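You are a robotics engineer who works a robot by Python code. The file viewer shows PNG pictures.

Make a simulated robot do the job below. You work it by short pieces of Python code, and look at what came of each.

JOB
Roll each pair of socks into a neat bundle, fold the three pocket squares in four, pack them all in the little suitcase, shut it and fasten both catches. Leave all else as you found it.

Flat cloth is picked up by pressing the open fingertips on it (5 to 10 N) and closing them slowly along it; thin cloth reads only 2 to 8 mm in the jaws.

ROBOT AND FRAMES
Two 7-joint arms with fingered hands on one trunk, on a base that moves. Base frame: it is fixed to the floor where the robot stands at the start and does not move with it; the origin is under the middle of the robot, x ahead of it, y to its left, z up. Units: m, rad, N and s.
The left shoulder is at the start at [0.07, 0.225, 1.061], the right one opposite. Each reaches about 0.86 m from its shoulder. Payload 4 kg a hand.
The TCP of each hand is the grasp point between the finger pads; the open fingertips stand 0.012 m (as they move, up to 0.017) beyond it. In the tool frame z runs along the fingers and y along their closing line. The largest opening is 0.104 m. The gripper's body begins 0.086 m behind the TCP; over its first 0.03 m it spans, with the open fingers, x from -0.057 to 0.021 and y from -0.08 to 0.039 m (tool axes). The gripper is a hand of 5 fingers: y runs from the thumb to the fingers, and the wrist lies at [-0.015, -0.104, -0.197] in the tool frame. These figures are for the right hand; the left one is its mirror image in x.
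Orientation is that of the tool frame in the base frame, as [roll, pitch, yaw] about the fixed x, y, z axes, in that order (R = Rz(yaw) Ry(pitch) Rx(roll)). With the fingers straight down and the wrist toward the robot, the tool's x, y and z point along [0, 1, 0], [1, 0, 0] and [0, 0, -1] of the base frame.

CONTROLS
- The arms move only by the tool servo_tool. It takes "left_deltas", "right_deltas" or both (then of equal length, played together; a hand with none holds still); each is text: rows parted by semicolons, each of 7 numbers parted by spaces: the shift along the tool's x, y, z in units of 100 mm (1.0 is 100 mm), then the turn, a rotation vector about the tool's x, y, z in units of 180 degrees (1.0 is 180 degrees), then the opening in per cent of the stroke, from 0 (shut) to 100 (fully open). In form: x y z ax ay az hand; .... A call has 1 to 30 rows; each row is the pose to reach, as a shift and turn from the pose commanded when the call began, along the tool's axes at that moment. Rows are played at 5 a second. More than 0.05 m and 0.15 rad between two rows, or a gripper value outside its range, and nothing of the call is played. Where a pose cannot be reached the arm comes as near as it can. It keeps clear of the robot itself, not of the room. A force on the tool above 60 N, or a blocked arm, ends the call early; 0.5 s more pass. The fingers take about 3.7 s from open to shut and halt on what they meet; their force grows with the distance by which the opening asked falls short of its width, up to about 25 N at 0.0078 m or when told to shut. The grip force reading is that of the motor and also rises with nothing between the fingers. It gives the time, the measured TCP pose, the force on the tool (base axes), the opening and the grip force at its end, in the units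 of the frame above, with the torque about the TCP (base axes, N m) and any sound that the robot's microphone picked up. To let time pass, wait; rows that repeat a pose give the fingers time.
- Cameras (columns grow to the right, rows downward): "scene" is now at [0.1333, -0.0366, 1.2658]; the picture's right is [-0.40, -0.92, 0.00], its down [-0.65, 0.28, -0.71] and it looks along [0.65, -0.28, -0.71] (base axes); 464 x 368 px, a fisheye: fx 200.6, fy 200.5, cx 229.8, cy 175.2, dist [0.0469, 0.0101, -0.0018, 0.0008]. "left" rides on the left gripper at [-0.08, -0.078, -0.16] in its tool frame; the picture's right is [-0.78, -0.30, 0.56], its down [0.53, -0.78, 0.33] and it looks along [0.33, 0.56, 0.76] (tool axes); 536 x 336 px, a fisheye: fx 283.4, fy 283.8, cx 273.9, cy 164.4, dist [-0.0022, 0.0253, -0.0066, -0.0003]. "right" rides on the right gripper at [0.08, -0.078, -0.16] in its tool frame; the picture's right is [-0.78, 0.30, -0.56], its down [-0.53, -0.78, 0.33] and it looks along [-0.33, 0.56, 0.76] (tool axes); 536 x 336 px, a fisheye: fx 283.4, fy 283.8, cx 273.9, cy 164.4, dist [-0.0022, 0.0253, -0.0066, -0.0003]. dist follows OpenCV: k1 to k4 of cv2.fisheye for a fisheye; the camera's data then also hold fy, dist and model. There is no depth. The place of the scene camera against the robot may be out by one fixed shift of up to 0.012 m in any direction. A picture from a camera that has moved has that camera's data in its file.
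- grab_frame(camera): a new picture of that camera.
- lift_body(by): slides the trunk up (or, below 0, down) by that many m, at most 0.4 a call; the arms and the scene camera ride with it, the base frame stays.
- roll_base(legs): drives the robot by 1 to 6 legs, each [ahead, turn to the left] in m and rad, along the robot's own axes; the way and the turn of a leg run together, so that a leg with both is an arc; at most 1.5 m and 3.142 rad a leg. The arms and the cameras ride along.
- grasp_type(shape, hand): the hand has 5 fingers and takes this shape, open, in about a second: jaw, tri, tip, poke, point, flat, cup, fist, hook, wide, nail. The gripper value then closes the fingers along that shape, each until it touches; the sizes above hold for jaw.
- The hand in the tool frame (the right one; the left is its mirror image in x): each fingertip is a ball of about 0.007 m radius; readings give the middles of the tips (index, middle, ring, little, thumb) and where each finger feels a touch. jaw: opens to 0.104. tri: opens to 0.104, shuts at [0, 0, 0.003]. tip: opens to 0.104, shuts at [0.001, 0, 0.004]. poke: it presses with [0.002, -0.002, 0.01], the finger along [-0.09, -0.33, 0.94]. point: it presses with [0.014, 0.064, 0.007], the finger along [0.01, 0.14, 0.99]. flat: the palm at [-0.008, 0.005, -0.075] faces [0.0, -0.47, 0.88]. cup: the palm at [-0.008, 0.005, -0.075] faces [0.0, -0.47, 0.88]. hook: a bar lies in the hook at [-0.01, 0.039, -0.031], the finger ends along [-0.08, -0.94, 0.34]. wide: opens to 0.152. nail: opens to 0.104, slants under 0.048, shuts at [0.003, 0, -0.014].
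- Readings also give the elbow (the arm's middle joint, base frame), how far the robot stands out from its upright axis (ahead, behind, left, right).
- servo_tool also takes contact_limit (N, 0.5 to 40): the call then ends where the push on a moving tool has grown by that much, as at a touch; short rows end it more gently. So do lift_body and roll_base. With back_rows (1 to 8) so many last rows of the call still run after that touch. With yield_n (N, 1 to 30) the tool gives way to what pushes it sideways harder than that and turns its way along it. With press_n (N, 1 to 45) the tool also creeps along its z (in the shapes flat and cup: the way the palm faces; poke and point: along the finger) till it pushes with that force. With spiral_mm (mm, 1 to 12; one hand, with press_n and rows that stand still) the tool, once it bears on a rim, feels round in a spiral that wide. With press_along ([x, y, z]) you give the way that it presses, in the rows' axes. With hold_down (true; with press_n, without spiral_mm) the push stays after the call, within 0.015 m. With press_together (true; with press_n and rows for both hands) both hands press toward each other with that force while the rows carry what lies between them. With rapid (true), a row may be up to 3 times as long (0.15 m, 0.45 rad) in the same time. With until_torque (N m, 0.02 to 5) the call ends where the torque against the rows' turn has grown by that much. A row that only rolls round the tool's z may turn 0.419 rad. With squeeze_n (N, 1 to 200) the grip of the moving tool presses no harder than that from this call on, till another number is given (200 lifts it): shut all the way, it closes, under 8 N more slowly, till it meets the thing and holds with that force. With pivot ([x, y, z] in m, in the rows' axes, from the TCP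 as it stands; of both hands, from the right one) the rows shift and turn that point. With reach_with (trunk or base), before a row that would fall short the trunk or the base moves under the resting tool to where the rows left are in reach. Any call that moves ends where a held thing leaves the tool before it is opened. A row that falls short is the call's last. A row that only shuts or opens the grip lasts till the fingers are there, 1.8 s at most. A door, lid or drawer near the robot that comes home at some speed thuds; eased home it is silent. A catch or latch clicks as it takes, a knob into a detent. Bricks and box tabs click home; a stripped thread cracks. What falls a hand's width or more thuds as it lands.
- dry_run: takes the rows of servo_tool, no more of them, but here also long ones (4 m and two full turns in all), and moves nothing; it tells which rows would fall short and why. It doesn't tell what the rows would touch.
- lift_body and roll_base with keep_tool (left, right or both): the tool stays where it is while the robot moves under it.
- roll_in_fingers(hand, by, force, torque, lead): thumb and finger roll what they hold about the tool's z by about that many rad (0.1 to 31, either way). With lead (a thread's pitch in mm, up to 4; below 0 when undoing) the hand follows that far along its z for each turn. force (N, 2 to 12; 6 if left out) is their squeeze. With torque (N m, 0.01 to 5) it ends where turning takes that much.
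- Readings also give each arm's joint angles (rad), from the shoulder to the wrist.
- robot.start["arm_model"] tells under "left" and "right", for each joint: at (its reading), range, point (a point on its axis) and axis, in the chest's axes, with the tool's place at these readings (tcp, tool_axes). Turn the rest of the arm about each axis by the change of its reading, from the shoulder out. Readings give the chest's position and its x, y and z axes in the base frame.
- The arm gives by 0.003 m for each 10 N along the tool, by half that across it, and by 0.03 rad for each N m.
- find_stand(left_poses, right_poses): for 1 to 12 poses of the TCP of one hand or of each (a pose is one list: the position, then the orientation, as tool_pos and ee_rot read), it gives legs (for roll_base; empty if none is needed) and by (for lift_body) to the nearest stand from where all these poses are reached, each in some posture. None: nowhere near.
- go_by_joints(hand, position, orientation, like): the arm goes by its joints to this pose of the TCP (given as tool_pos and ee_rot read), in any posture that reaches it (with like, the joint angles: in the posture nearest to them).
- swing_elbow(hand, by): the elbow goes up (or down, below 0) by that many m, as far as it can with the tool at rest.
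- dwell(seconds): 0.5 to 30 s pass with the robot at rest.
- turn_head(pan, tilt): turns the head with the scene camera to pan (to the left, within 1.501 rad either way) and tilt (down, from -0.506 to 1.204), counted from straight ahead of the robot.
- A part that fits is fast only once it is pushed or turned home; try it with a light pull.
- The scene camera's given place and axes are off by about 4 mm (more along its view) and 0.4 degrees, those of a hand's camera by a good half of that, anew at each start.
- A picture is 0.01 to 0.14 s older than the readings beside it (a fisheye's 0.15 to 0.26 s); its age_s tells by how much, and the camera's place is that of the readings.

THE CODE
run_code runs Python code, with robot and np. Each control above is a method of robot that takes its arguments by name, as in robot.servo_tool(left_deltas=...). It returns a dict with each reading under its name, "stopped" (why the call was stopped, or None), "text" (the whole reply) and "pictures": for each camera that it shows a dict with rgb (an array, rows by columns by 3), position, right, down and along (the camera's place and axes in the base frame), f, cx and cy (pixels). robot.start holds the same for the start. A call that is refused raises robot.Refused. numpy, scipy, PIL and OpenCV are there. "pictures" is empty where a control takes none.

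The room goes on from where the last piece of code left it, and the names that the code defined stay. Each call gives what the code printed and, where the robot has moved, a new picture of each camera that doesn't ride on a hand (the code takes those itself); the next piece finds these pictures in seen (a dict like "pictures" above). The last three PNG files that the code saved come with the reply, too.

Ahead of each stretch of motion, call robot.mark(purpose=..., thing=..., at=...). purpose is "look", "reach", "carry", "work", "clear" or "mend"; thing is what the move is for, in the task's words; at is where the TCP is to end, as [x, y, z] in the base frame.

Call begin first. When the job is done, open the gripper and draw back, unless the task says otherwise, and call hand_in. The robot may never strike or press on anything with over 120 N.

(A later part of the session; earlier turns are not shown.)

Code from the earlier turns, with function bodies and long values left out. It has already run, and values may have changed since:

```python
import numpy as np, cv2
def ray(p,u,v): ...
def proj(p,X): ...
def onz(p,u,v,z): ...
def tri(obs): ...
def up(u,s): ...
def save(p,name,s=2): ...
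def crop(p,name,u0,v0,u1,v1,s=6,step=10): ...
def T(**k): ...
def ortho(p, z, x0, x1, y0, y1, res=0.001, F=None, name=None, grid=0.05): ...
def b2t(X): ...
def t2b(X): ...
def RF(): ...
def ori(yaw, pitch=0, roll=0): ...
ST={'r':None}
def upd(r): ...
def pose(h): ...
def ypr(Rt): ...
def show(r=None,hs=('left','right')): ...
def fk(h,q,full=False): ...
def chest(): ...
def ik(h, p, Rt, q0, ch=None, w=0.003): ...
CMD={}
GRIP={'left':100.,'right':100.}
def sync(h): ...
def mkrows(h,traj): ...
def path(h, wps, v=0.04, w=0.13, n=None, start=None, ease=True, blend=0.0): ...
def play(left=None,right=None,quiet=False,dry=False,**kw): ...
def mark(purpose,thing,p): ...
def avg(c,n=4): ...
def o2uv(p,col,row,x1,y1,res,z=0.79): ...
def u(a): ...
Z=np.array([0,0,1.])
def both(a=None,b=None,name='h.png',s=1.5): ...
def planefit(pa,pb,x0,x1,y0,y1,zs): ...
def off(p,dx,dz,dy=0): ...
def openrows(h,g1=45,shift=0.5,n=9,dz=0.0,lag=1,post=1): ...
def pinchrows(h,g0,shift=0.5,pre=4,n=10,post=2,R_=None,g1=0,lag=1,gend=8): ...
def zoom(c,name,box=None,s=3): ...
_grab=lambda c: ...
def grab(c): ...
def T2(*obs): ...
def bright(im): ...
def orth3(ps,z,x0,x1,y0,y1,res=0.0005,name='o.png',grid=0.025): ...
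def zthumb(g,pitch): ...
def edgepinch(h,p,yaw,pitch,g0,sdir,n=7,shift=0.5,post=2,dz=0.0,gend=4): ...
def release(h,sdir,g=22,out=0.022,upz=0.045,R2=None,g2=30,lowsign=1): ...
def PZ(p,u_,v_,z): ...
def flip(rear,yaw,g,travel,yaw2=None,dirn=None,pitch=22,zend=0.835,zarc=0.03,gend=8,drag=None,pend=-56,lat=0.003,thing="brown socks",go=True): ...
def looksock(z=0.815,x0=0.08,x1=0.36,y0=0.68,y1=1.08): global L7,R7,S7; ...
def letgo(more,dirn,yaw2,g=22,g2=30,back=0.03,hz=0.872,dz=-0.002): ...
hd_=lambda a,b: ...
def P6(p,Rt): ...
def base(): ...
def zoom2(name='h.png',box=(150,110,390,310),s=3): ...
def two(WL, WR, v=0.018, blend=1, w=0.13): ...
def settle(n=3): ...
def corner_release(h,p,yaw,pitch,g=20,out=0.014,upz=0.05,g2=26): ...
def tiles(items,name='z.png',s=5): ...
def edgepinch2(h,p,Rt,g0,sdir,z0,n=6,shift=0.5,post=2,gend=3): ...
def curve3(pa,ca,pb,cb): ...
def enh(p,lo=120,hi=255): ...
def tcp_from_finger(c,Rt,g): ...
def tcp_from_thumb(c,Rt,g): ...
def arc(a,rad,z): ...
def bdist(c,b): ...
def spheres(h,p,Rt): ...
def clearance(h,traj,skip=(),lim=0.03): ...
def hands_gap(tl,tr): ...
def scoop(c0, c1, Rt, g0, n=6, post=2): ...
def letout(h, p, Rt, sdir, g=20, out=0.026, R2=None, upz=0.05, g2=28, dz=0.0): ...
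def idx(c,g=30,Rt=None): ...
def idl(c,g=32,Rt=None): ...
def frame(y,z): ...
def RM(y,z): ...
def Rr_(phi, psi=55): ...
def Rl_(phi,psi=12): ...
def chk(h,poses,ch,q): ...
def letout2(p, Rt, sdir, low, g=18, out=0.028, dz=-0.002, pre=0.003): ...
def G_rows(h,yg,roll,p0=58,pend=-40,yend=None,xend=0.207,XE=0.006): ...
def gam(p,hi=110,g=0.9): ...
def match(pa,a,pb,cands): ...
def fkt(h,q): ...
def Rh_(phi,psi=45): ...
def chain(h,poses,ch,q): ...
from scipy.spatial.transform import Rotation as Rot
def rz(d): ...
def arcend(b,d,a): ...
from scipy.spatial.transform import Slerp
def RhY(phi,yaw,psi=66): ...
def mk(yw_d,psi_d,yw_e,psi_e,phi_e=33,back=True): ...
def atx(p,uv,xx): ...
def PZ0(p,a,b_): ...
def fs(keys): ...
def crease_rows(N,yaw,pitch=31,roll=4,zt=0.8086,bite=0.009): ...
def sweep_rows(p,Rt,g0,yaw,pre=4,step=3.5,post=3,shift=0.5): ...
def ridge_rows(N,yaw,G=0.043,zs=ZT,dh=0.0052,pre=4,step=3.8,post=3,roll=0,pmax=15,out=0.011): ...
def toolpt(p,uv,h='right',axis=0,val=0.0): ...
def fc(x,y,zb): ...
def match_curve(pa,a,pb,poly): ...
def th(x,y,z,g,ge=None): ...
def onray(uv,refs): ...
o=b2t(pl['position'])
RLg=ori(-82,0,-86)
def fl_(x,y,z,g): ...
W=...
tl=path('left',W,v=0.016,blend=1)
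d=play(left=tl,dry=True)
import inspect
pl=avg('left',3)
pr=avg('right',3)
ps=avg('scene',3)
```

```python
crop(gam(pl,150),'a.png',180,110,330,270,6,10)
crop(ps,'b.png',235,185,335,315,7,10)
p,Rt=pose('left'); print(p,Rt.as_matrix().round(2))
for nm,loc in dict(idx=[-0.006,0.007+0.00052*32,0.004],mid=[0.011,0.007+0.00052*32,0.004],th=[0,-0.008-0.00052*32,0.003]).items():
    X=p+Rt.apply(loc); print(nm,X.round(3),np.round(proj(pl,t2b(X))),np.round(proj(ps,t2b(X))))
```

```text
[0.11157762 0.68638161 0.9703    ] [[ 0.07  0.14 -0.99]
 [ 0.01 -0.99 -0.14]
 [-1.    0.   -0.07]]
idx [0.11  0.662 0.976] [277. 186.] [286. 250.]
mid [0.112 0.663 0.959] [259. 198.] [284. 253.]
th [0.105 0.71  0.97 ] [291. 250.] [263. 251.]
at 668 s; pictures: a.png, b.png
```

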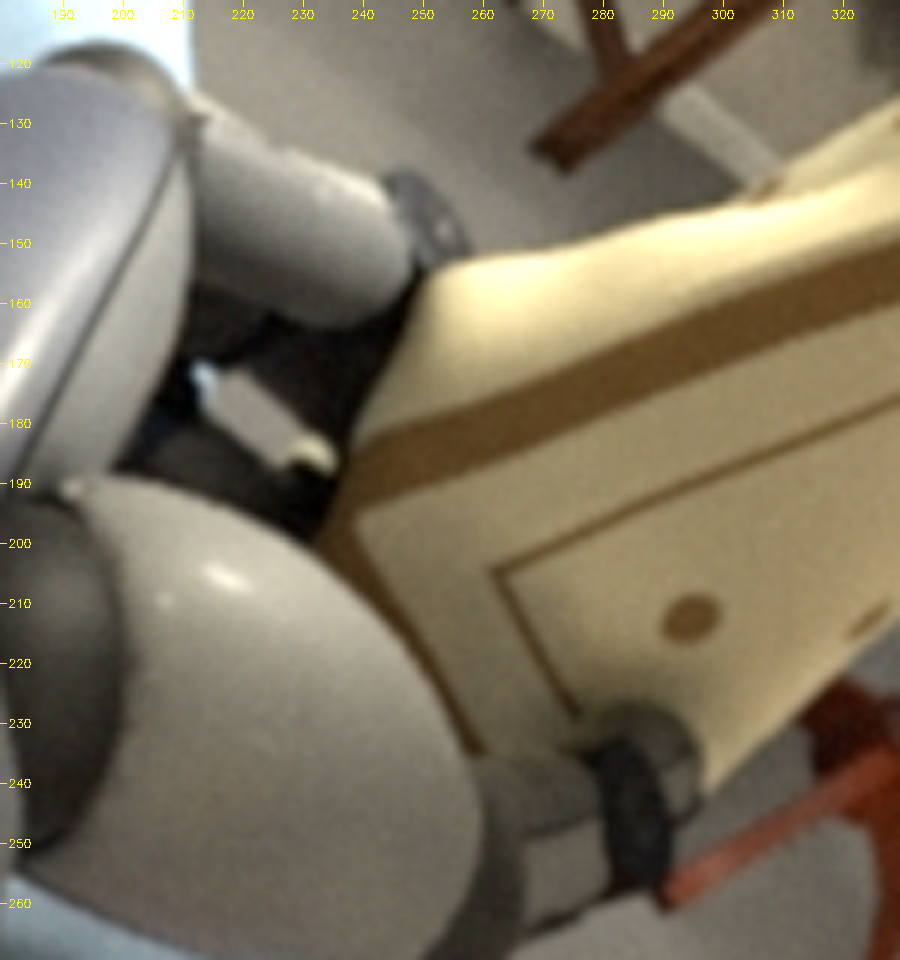

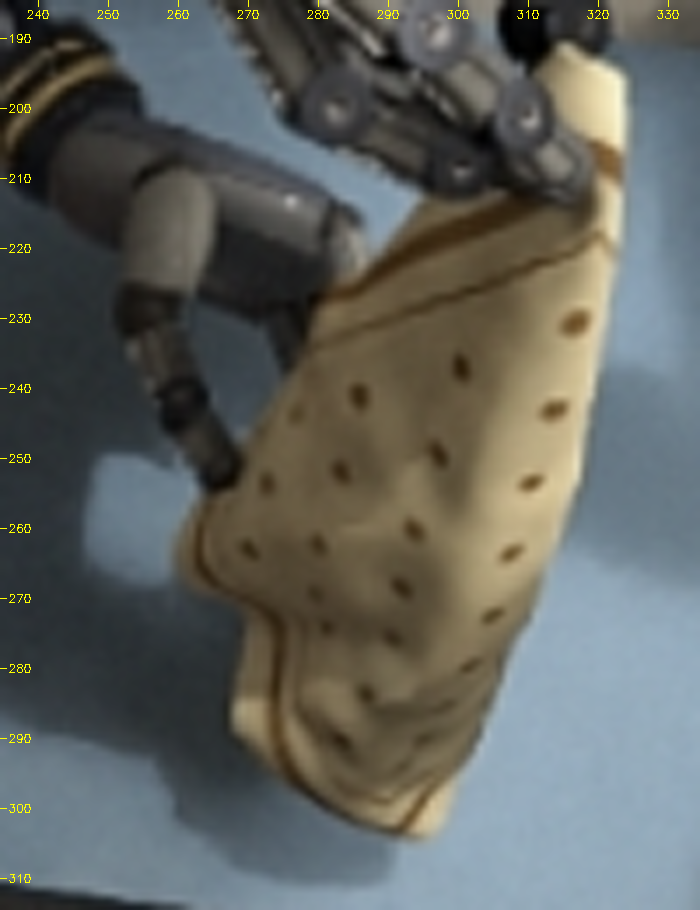

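```python
def ray_t(p,u_,v_):
    a=b2t(onz(p,u_,v_,0.5)); c=b2t(np.array(p['position'])); d=a-c; d/=np.linalg.norm(d)
    # make sure that it points forward
    al=b2t(np.array(p['position'])+np.array(p['along']))-c
    return c,(d if d@al>0 else -d)
def onplane(p,u_,v_,p0,n):
    c,d=ray_t(p,u_,v_); t=((np.array(p0)-c)@n)/(d@n); return c+t*d
p,Rt=pose('left'); n=Rt.apply([0,1,0])
for off in (0.016,0.008,0.0):
    p0=p+n*off
    print('plane',off)
    for nm,(a,b) in dict(foldA=(252,154),foldB=(233,200),stripe_in=(238,194),thin=(262,205),dot=(295,213),edge2=(310,140)).items():
        X=onplane(pl,a,b,p0,n); print('  ',nm,X.round(3),'tool',Rt.inv().apply(X-p).round(3),'dist to right',np.linalg.norm(X-pose('right')[0]).round(3))
```

```text
plane 0.016
   foldA [0.162 0.677 0.998] tool [-0.024  0.016 -0.05 ] dist to right 0.177
   foldB [0.139 0.674 0.957] tool [ 0.015  0.016 -0.024] dist to right 0.208
   stripe_in [0.141 0.674 0.964] tool [ 0.008  0.016 -0.026] dist to right 0.201
   thin [0.112 0.67  0.961] tool [0.01  0.016 0.002] dist to right 0.199
   dot [0.071 0.665 0.962] tool [0.005 0.016 0.043] dist to right 0.196
   edge2 [0.14  0.674 1.024] tool [-0.052  0.016 -0.03 ] dist to right 0.145
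plane 0.008
   foldA [0.169 0.686 1.003] tool [-0.029  0.008 -0.06 ] dist to right 0.177
   foldB [0.148 0.683 0.966] tool [ 0.007  0.008 -0.036] dist to right 0.202
   stripe_in [0.15  0.684 0.973] tool [ 0.     0.008 -0.038] dist to right 0.197
   thin [0.124 0.68  0.969] tool [ 0.002  0.008 -0.012] dist to right 0.193
   dot [0.087 0.675 0.971] tool [-0.002  0.008  0.026] dist to right 0.188
   edge2 [0.15  0.684 1.027] tool [-0.054  0.008 -0.041] dist to right 0.147
plane 0.0
   foldA [0.177 0.696 1.009] tool [-0.034 -0.    -0.069] dist to right 0.178
   foldB [0.158 0.693 0.975] tool [-0.001 -0.    -0.047] dist to right 0.199
   stripe_in [0.16  0.693 0.981] tool [-0.007 -0.    -0.049] dist to right 0.194
   thin [0.136 0.69  0.978] tool [-0.006  0.    -0.025] dist to right 0.189
   dot [0.102 0.685 0.979] tool [-0.01   0.     0.009] dist to right 0.181
   edge2 [0.159 0.693 1.031] tool [-0.057 -0.    -0.052] dist to right 0.15
at 668 s; pictures: none, as the robot has not moved
```

```python
mark('mend','cream pocket square',(0.128,0.674,0.967))
rows=[fl_(0.110,0.662,0.968,26),fl_(0.108,0.663,0.967,20),fl_(0.107,0.664,0.966,15),fl_(0.107,0.665,0.966,10),fl_(0.107,0.665,0.966,6),fl_(0.108,0.665,0.966,5),fl_(0.112,0.666,0.966,5),fl_(0.118,0.667,0.966,5),fl_(0.123,0.668,0.966,5)]
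d=play(left=rows,dry=True); print(d['text'][:200])
r=play(left=rows)
settle(); pl=avg('left',3); pr=avg('right',3); ps=avg('scene',3)
crop(gam(pl,150),'a.png',180,110,330,270,6,10); crop(pr,'b.png',290,220,410,320,7,10); crop(ps,'c.png',235,185,335,315,7,10)
```

```text
every row is in reach
left fingertips at the last pose, as now bent (base frame): [[0.645, 0.406, 0.973], [0.645, 0.404, 0.956], [0.651, 0.408, 0.94], [0.663, 0.403, 0.925], [0.654, 0.44, 0.967]]
every row is in reach
left fingertips at the last pose, as now bent (base frame): [[0.645, 0.406, 0.973], [0.645, 0.404, 0.956], [0.651, 0.408, 0.94], [0.663, 0.403, 0.925], [0.654, 0.44, 0.967]]
left t=669.9 [0.1241 0.6784 0.9664] [-82.1   0.  -85.8] F [ 2.3 -0.1  0.4] w 0.011 gf 12.4 elb [0.06 1.   0.93]
at 671 s; pictures: scene, a.png, b.png, c.png
```

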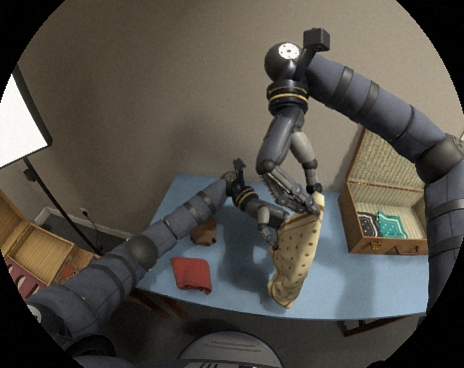

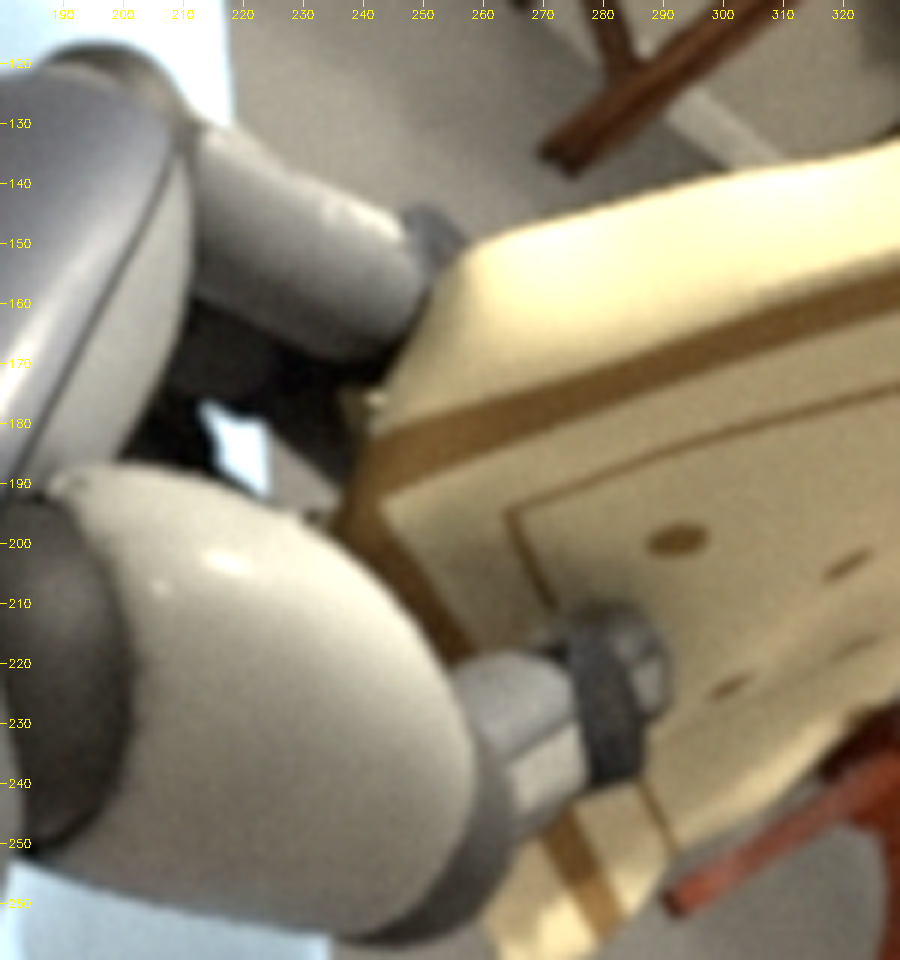

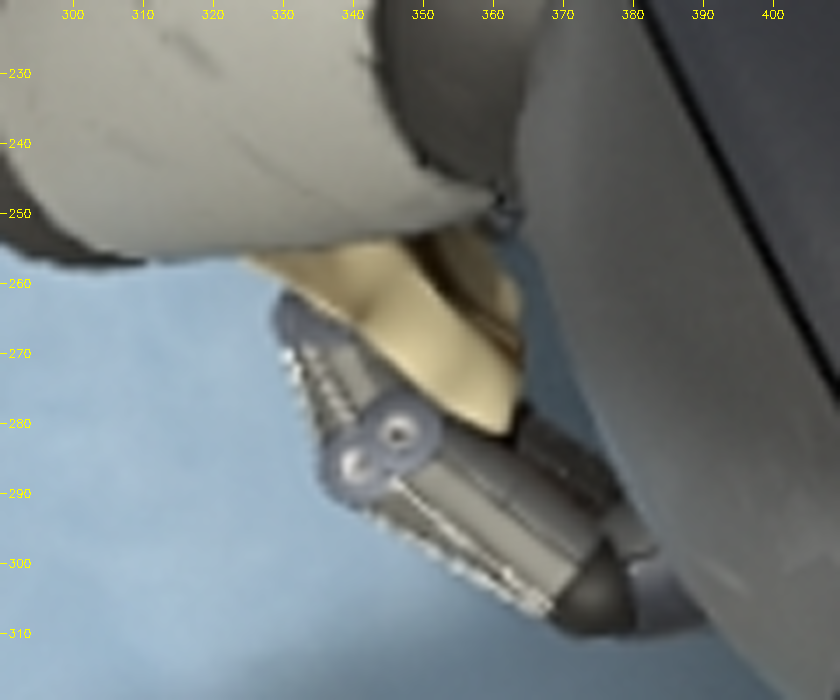

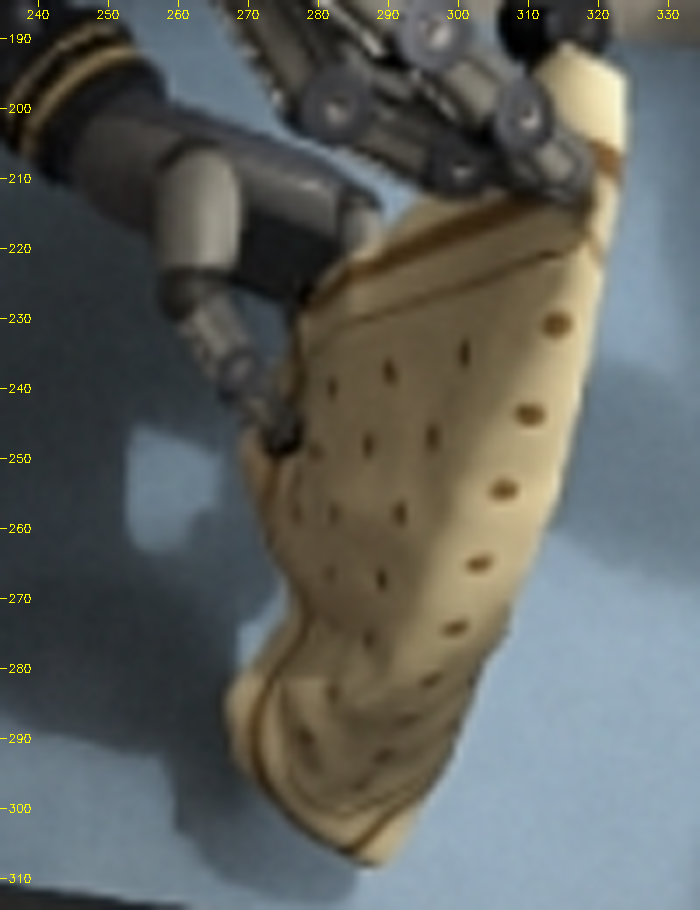

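```python
rows=[fl_(0.128,0.668,0.9665,5),fl_(0.135,0.668,0.968,5),fl_(0.142,0.668,0.9695,5),fl_(0.147,0.668,0.971,5)]
r=play(left=rows)
settle(); pl=avg('left',3); pr=avg('right',3); ps=avg('scene',3)
p,Rt=pose('left'); print(np.round(proj(pl,t2b(p))))
crop(gam(pl,150),'a.png',180,110,330,270,6,10); crop(pr,'b.png',300,220,420,320,7,10); crop(ps,'c.png',235,185,335,315,7,10)
```

```text
left t=672.1 [0.1484 0.6779 0.9719] [-82.1   0.  -85.8] F [1.1 0.1 1.7] w 0.0089 gf 12.3 elb [0.07 0.98 0.95]
[278. 216.]
at 673 s; pictures: scene, a.png, b.png, c.png
```

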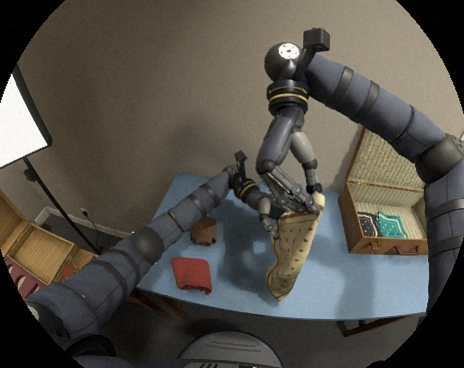

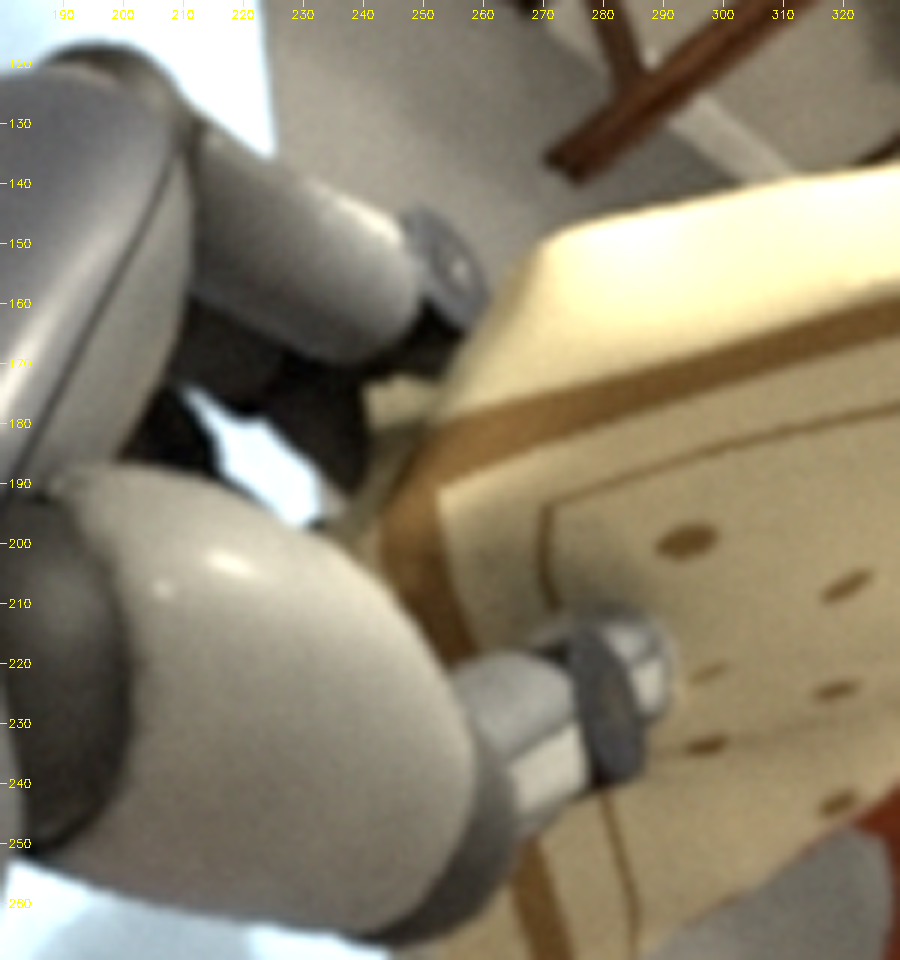

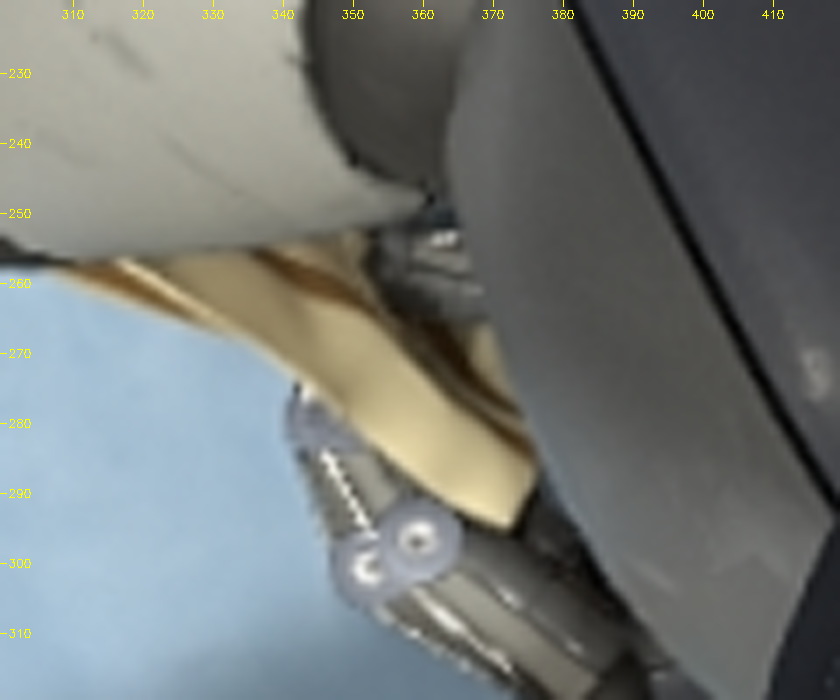

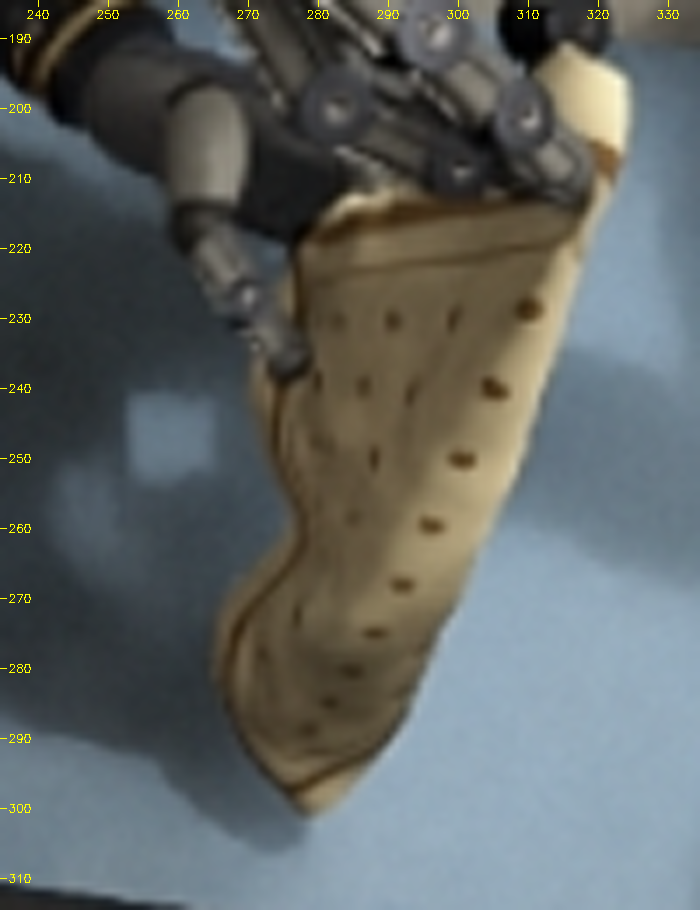

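```python
p,Rt=pose('left'); n=Rt.apply([0,1,0])
for off in (0.006,0.002):
    p0=p+n*off
    print('plane',off)
    for nm,(a,b) in dict(foldA=(271,149),foldB=(242,198),stripe_in=(252.5,191.5),thin=(271,194),dot=(294,200),dot2=(321,207),dot3=(297,222),edge2=(310,139),str2=(256,217)).items():
        X=onplane(pl,a,b,p0,n); print('  ',nm,X.round(3),'tool',Rt.inv().apply(X-p).round(3),'dist to right',np.linalg.norm(X-pose('right')[0]).round(3))
print(np.linalg.norm(p-pose('right')[0]))
print({k:v for k,v in ST['r'].items() if 'left' in k and ('tip' in k or 'touch' in k)})
save(gam(pl,170),'a.png')
```

```text
plane 0.006
   foldA [0.202 0.679 1.013] tool [-0.037  0.006 -0.056] dist to right 0.186
   foldB [0.183 0.677 0.973] tool [ 0.002  0.006 -0.034] dist to right 0.209
   stripe_in [0.182 0.677 0.981] tool [-0.006  0.006 -0.034] dist to right 0.202
   thin [0.168 0.675 0.984] tool [-0.01   0.006 -0.02 ] dist to right 0.193
   dot [0.145 0.671 0.985] tool [-0.014  0.006  0.003] dist to right 0.182
   dot2 [0.11  0.666 0.988] tool [-0.019  0.006  0.038] dist to right 0.172
   dot3 [0.11  0.667 0.963] tool [0.006 0.006 0.04 ] dist to right 0.196
   edge2 [0.189 0.677 1.029] tool [-0.054  0.006 -0.044] dist to right 0.165
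   str2 [0.155 0.673 0.958] tool [ 0.015  0.006 -0.005] dist to right 0.212
plane 0.002
   foldA [0.206 0.684 1.015] tool [-0.039  0.002 -0.061] dist to right 0.187
   foldB [0.188 0.681 0.977] tool [-0.002  0.002 -0.04 ] dist to right 0.208
   stripe_in [0.187 0.681 0.985] tool [-0.01   0.002 -0.04 ] dist to right 0.201
   thin [0.174 0.679 0.987] tool [-0.014  0.002 -0.027] dist to right 0.192
   dot [0.152 0.676 0.989] tool [-0.017  0.002 -0.004] dist to right 0.181
   dot2 [0.119 0.672 0.991] tool [-0.022  0.002  0.029] dist to right 0.17
   dot3 [0.119 0.672 0.968] tool [0.002 0.002 0.03 ] dist to right 0.193
   edge2 [0.194 0.682 1.031] tool [-0.055  0.002 -0.05 ] dist to right 0.168
   str2 [0.161 0.678 0.963] tool [ 0.01   0.002 -0.012] dist to right 0.209
0.19650020356223546
{'left_fingertips': [[-0.0066, 0.0122, 0.0041], [0.012, 0.0108, 0.0038], [0.0274, 0.0071, 0.0014], [0.0424, 0.0089, -0.0125], [-0.0018, -0.0043, 0.0]]}
at 673 s; pictures: a.png
```

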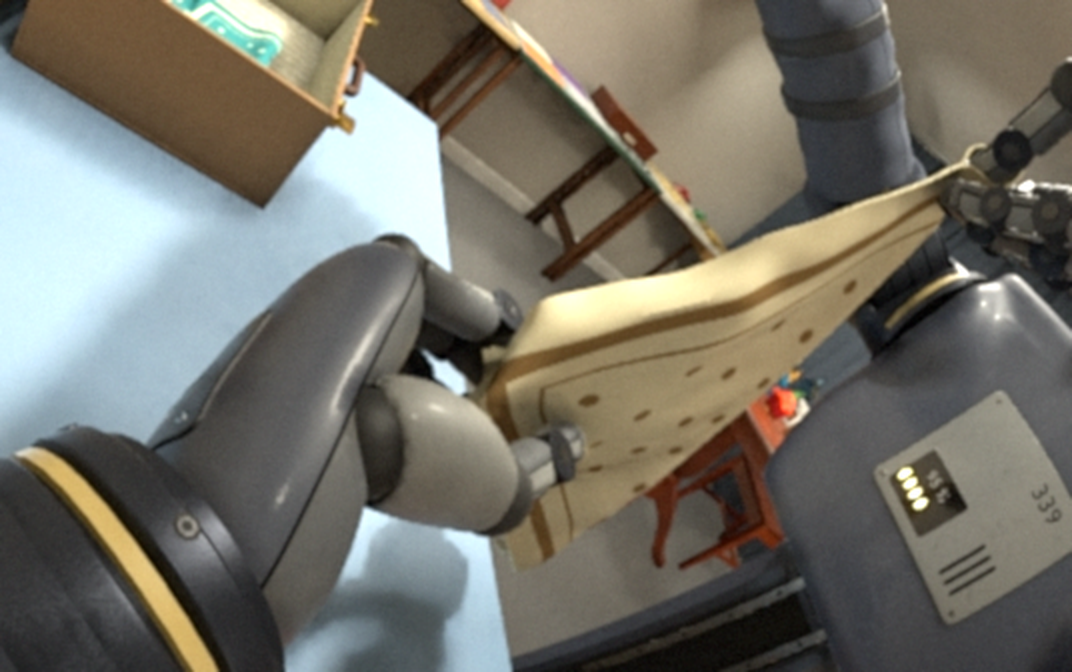

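```python
rows=[fl_(0.147,0.668,0.971,9),fl_(0.147,0.668,0.971,13),fl_(0.147,0.668,0.971,14)]
r=play(left=rows)
settle(); pl=avg('left',3); pr=avg('right',3); ps=avg('scene',3)
print(ST['r']['left_fingertips'])
crop(gam(pl,150),'a.png',180,110,330,270,6,10); crop(pr,'b.png',300,220,420,320,7,10); crop(ps,'c.png',235,185,335,315,7,10)
```

```text
left t=673.8 [0.1483 0.6832 0.9714] [-82.1   0.  -85.8] F [2.1 1.2 1.8] w 0.0135 gf 0.1 elb [0.07 0.99 0.95]
[[-0.0061, 0.0144, 0.0046], [0.011, 0.0144, 0.0044], [0.0268, 0.0144, 0.001], [0.0426, 0.0174, -0.0116], [0.0, -0.0159, 0.0035]]
at 675 s; pictures: scene, a.png, b.png, c.png
```

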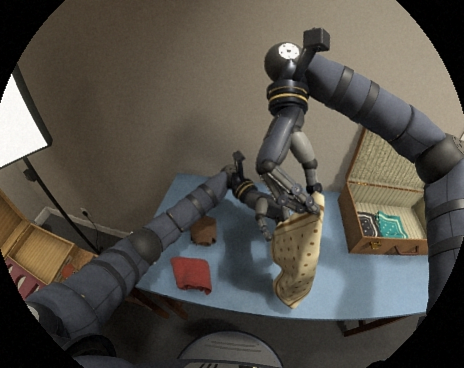

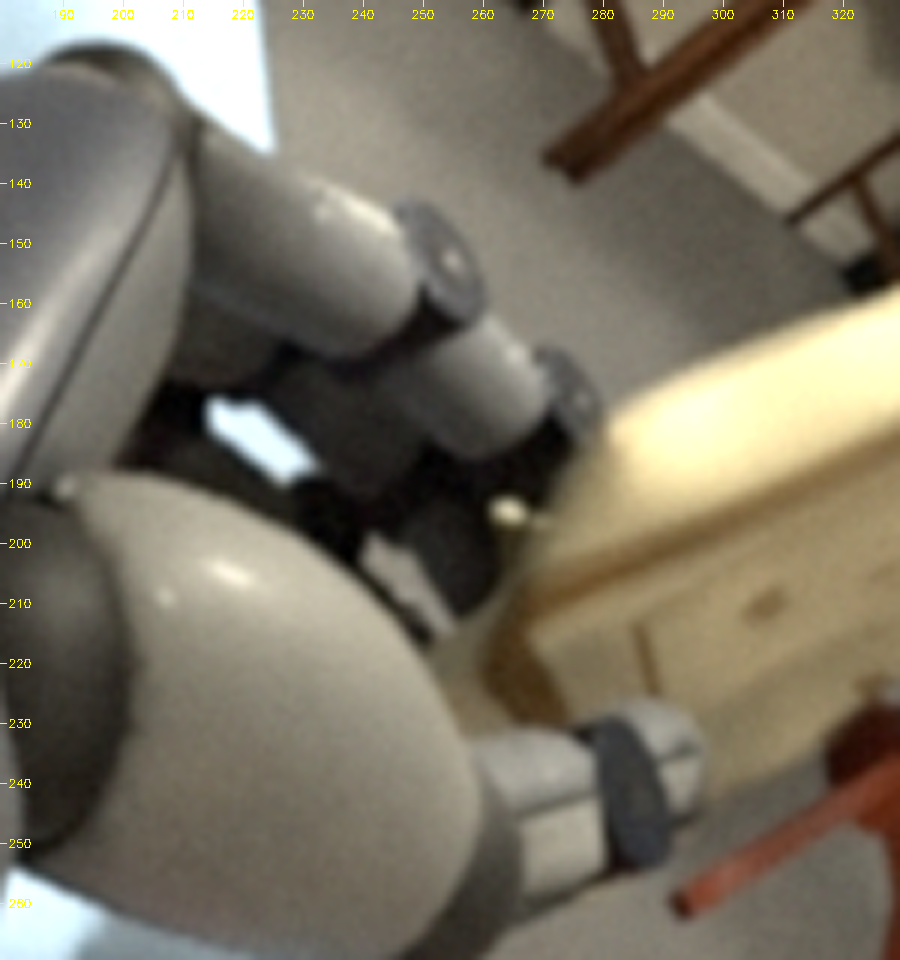

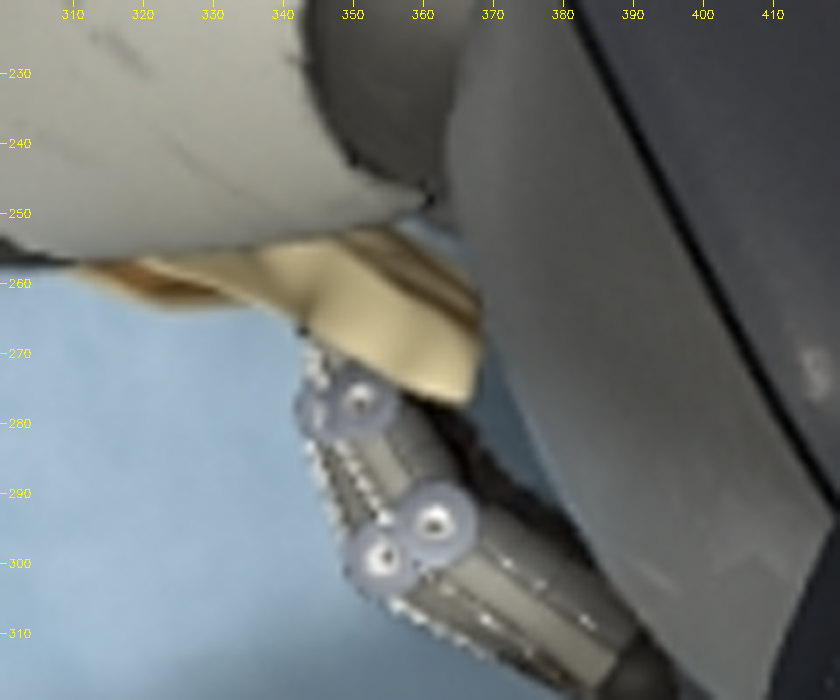

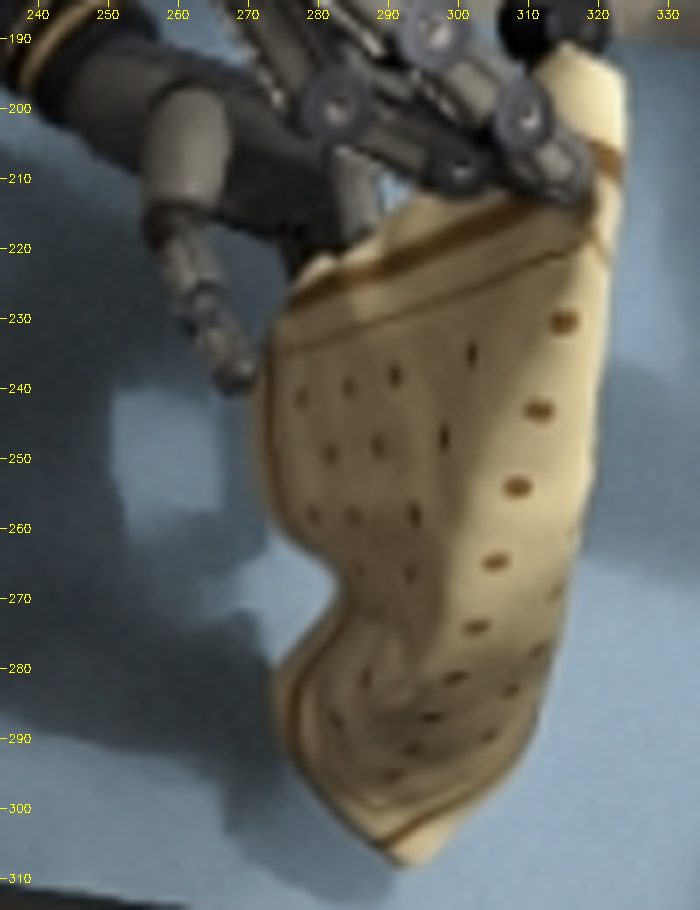

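```python
settle(); pl=avg('left',4)
crop(gam(pl,110),'a.png',220,160,320,260,9,10)
p,Rt=pose('left'); n=Rt.apply([0,1,0])
for nm,loc in zip('imrlt',ST['r']['left_fingertips']): print(nm,np.round(proj(pl,t2b(p+Rt.apply(loc)))))
for off in (0.005,):
    p0=p+n*off
    for nm,(a,b) in dict(foldA=(281,178),foldB=(253,218),stripe_in=(268,213),thin=(286,213),dot=(307,210)).items():
        X=onplane(pl,a,b,p0,n); print('  ',nm,X.round(3),'tool',Rt.inv().apply(X-p).round(3),'dist to right',np.linalg.norm(X-pose('right')[0]).round(3))
```

```text
i [282. 196.]
m [264. 208.]
r [245. 216.]
l [218. 219.]
t [288. 238.]
   foldA [0.177 0.682 0.999] tool [-0.025  0.005 -0.031] dist to right 0.184
   foldB [0.158 0.68  0.957] tool [ 0.015  0.005 -0.008] dist to right 0.214
   stripe_in [0.152 0.679 0.966] tool [ 0.005  0.005 -0.003] dist to right 0.203
   thin [0.137 0.677 0.971] tool [-0.001  0.005  0.012] dist to right 0.194
   dot [0.122 0.675 0.981] tool [-0.011  0.005  0.027] dist to right 0.181
at 677 s; pictures: a.png
```

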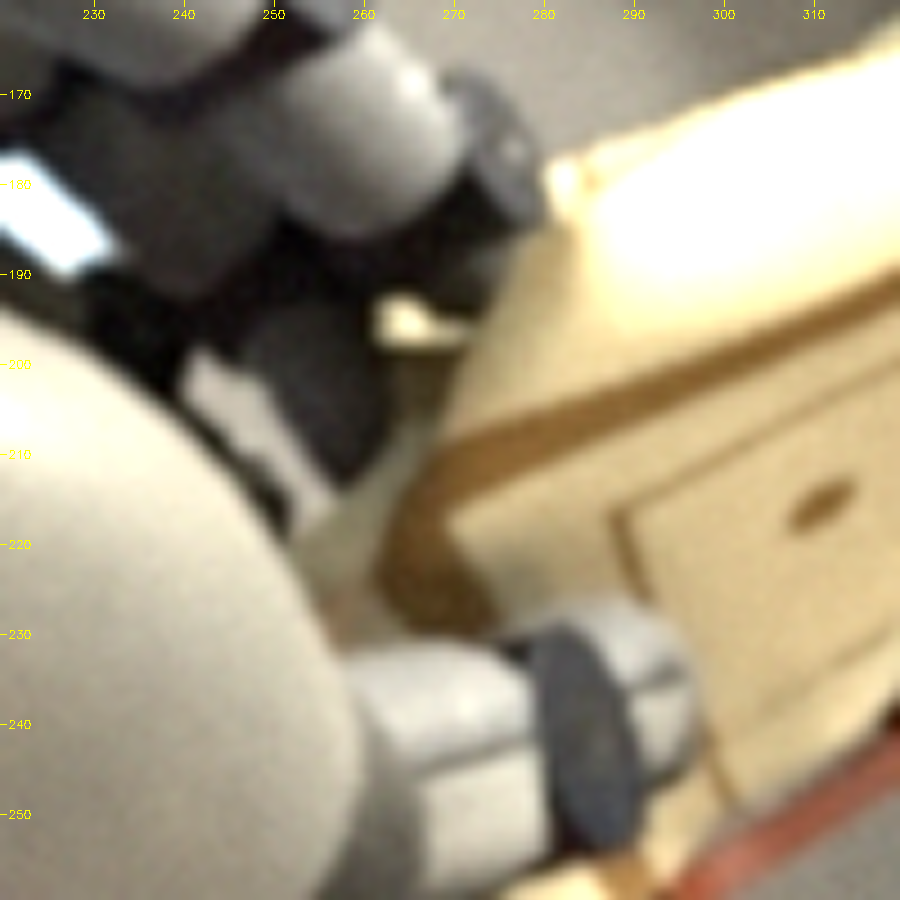

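```python
pL=np.array([0.1445,0.684,0.971])
rows=[(pL+[0.002,0,0],RLg,9),(pL,RLg,4),(pL,RLg,0),(pL,RLg,0),(pL,RLg,0)]
r=play(left=rows,squeeze_n=12)
settle(); pl=avg('left',4); pr=avg('right',3); ps=avg('scene',3)
print(ST['r']['left_fingertips'])
crop(gam(pl,130),'a.png',220,160,320,260,9,10); crop(pr,'b.png',300,220,420,320,7,10); crop(ps,'c.png',235,185,335,315,7,10)
```

```text
left t=678.7 [0.1433 0.6841 0.9711] [-82.1   0.  -85.8] F [2.2 2.1 1.2] w 0.0061 gf 11.9 elb [0.07 0.99 0.94]
[[-0.0061, 0.009, 0.0045], [0.0105, 0.007, 0.0018], [0.0269, 0.0059, 0.0017], [0.0424, 0.008, -0.0117], [-0.0005, -0.0031, 0.0004]]
at 679 s; pictures: scene, a.png, b.png, c.png
```

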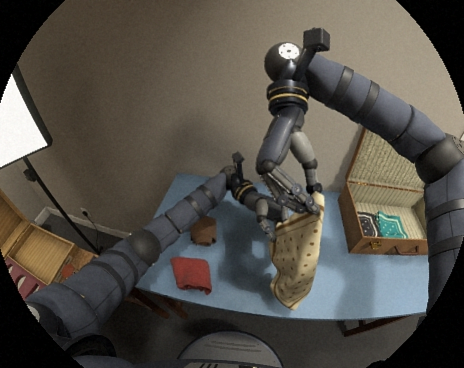

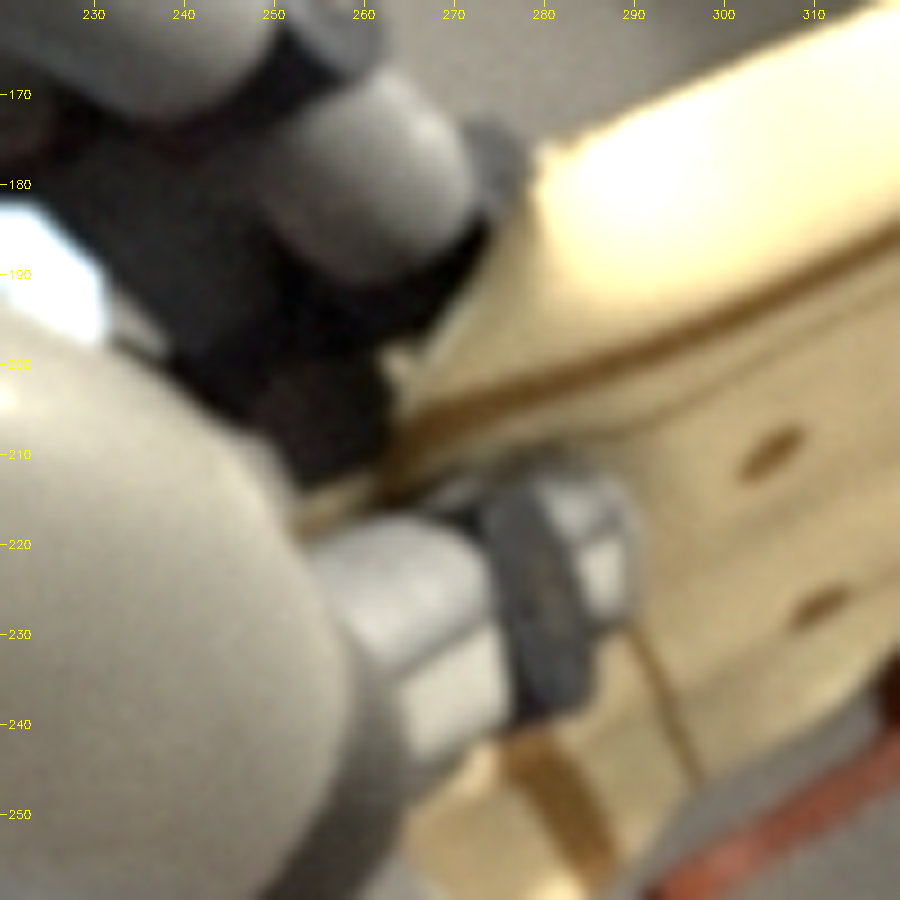

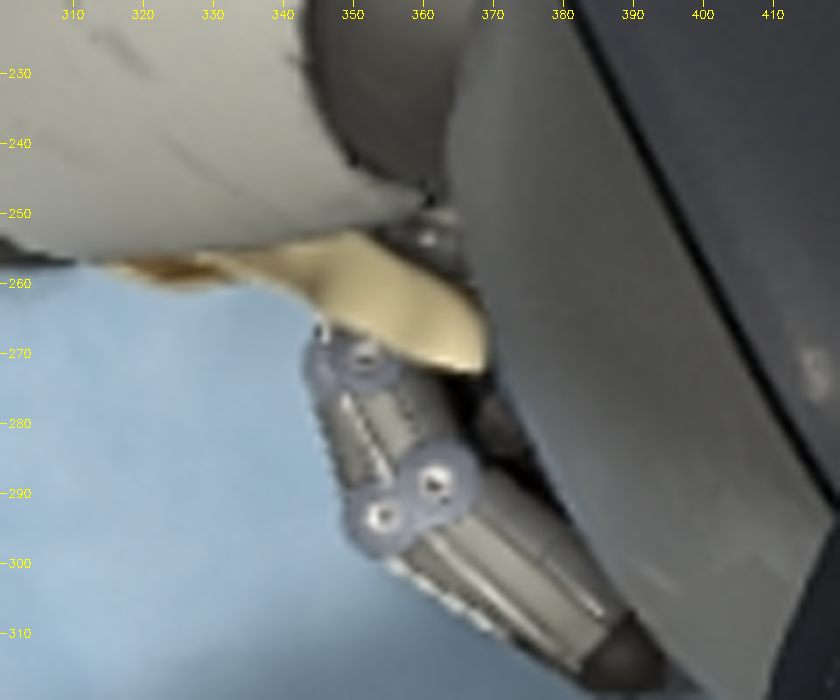

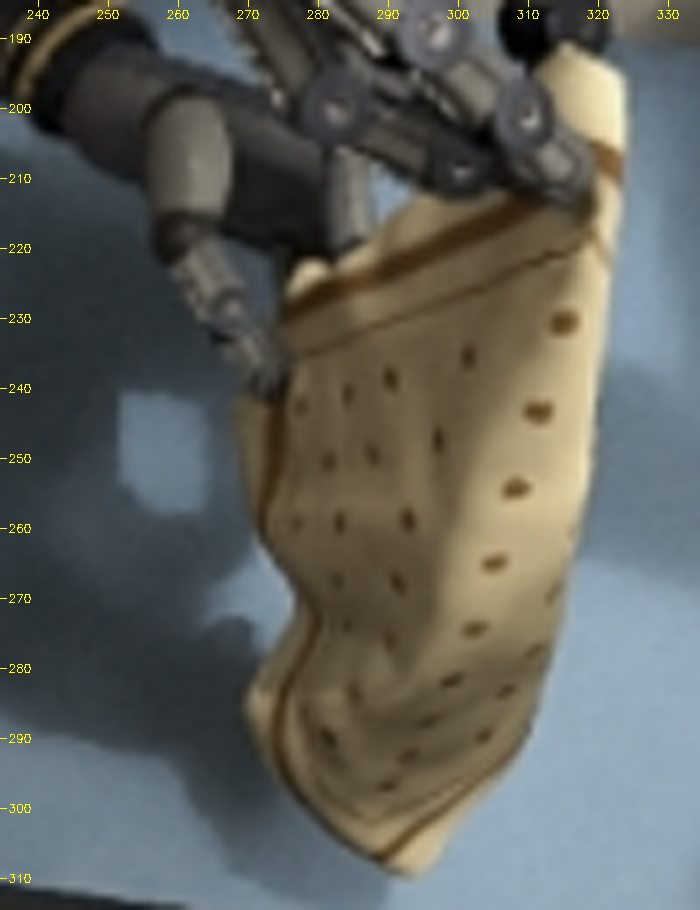

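```python
mark('mend','cream pocket square',(-0.20,0.433,1.158))
print(base())
r=upd(robot.roll_base(legs=[[-0.145,0.0],[0.0,-0.785]]))
sync('left'); sync('right'); show(); print(base(), r['stopped'])
print(GRIP)
```

```text
[-0.2509  0.7243  0.051 ]
left t=682.9 [-0.149   0.4069  0.9712] [-1.281e+02  1.000e-01 -8.580e+01] F [ 2.4 -0.1  2.4] w 0.0061 gf 12.3 elb [0.02 0.67 0.94]
right t=682.9 [-0.2053  0.4311  1.1575] [ 81.9 -19.9  48.4] F [-0.3 -0.   0. ] w 0.0 gf 11.9 elb [-0.33  0.23  1.23]
[-0.3924  0.7201 -0.745 ] None
{'left': 0, 'right': 0.0}
at 683 s; pictures: scene
```

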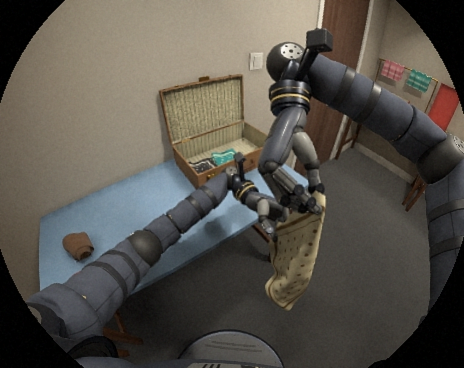

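```python
pL0,RL0=CMD['left'][0],CMD['left'][1]; pR0,RR0=CMD['right'][0],CMD['right'][1]
e0=(pL0-pR0); s0=np.linalg.norm(e0); e0/=s0; e1=np.array([1.,0,0]); ang=np.arccos(e0@e1)
YH=0.485
sL=Slerp([0,1],Rot.concatenate([RL0,Rl_(0,15)])); sR=Slerp([0,1],Rot.concatenate([RR0,Rr_(0,40)]))
WL=[];WR=[]
for f in np.linspace(0,1,7)[1:]:
    e=(np.sin((1-f)*ang)*e0+np.sin(f*ang)*e1)/np.sin(ang)
    pr_=pR0+(np.array([-0.002,YH,1.085])-pR0)*np.array([f,f,f**2])
    WR.append((pr_,sR(f),0)); WL.append((pr_+e*(s0+(0.198-s0)*f),sL(f),0))
Lr,Rr=two(WL,WR,v=0.026,w=0.11)
print(len(Lr)); d=play(left=Lr,right=Rr,dry=True)
for a,b in list(zip(Lr,Rr))[::3]: print(a[0].round(3),b[0].round(3),np.linalg.norm(a[0]-b[0]).round(3))
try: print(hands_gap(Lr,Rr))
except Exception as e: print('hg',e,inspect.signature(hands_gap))
```

```text
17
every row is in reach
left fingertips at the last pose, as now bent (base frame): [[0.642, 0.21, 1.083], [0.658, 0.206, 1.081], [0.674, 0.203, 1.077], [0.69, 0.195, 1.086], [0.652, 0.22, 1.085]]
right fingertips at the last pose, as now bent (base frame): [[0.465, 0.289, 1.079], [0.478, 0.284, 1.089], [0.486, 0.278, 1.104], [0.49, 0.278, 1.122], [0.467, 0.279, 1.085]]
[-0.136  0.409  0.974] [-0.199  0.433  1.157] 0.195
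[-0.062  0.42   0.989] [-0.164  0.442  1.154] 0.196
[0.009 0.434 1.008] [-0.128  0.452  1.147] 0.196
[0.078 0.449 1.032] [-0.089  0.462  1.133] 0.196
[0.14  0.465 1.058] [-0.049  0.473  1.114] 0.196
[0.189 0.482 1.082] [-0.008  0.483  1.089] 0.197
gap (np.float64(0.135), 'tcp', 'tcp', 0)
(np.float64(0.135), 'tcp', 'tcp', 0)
at 685 s; pictures: scene
```

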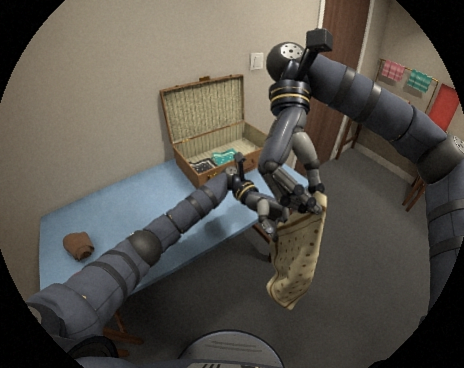

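```python
WL=[];WR=[]
for f in np.linspace(0,1,7)[1:]:
    e=(np.sin((1-f)*ang)*e0+np.sin(f*ang)*e1)/np.sin(ang)
    pr_=pR0+(np.array([-0.002,YH,1.08])-pR0)*np.array([f,f,f**2])+Z*0.028*np.sin(np.pi*f)
    WR.append((pr_,sR(f),0)); WL.append((pr_+e*(s0+(0.198-s0)*f),sL(f),0))
Lr,Rr=two(WL,WR,v=0.026,w=0.11)
d=play(left=Lr,right=Rr,dry=True,quiet=True)
if 'every row is in reach' in d['text']:
    mark('mend','cream pocket square',WL[-1][0])
    r=play(left=Lr,right=Rr)
    settle(); pl=avg('left',3); pr=avg('right',3); ps=avg('scene',3); both(gam(pl,170),pr); crop(ps,'a.png',130,110,290,270,5,10)
else: print(d['text'])
```

```text
every row is in reach
left fingertips at the last pose, as now bent (base frame): [[0.642, 0.21, 1.078], [0.658, 0.206, 1.076], [0.674, 0.203, 1.073], [0.69, 0.195, 1.081], [0.652, 0.22, 1.08]]
right fingertips at the last pose, as now bent (base frame): [[0.465, 0.289, 1.074], [0.478, 0.284, 1.084], [0.486, 0.278, 1.099], [0.49, 0.278, 1.117], [0.467, 0.279, 1.08]]
left t=689.3 [0.1957 0.4854 1.0803] [-90.1  -0.  -14.9] F [-0.2 -1.7  1. ] w 0.0061 gf 12.0 elb [0.14 0.83 1.11]
right t=689.3 [-0.0022  0.4847  1.0807] [ 90.1   0.1 -40.3] F [-0.1 -2.9  2.8] w 0.0 gf 12.1 elb [-0.35  0.21  1.12]
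at 690 s; pictures: scene, h.png, a.png
```

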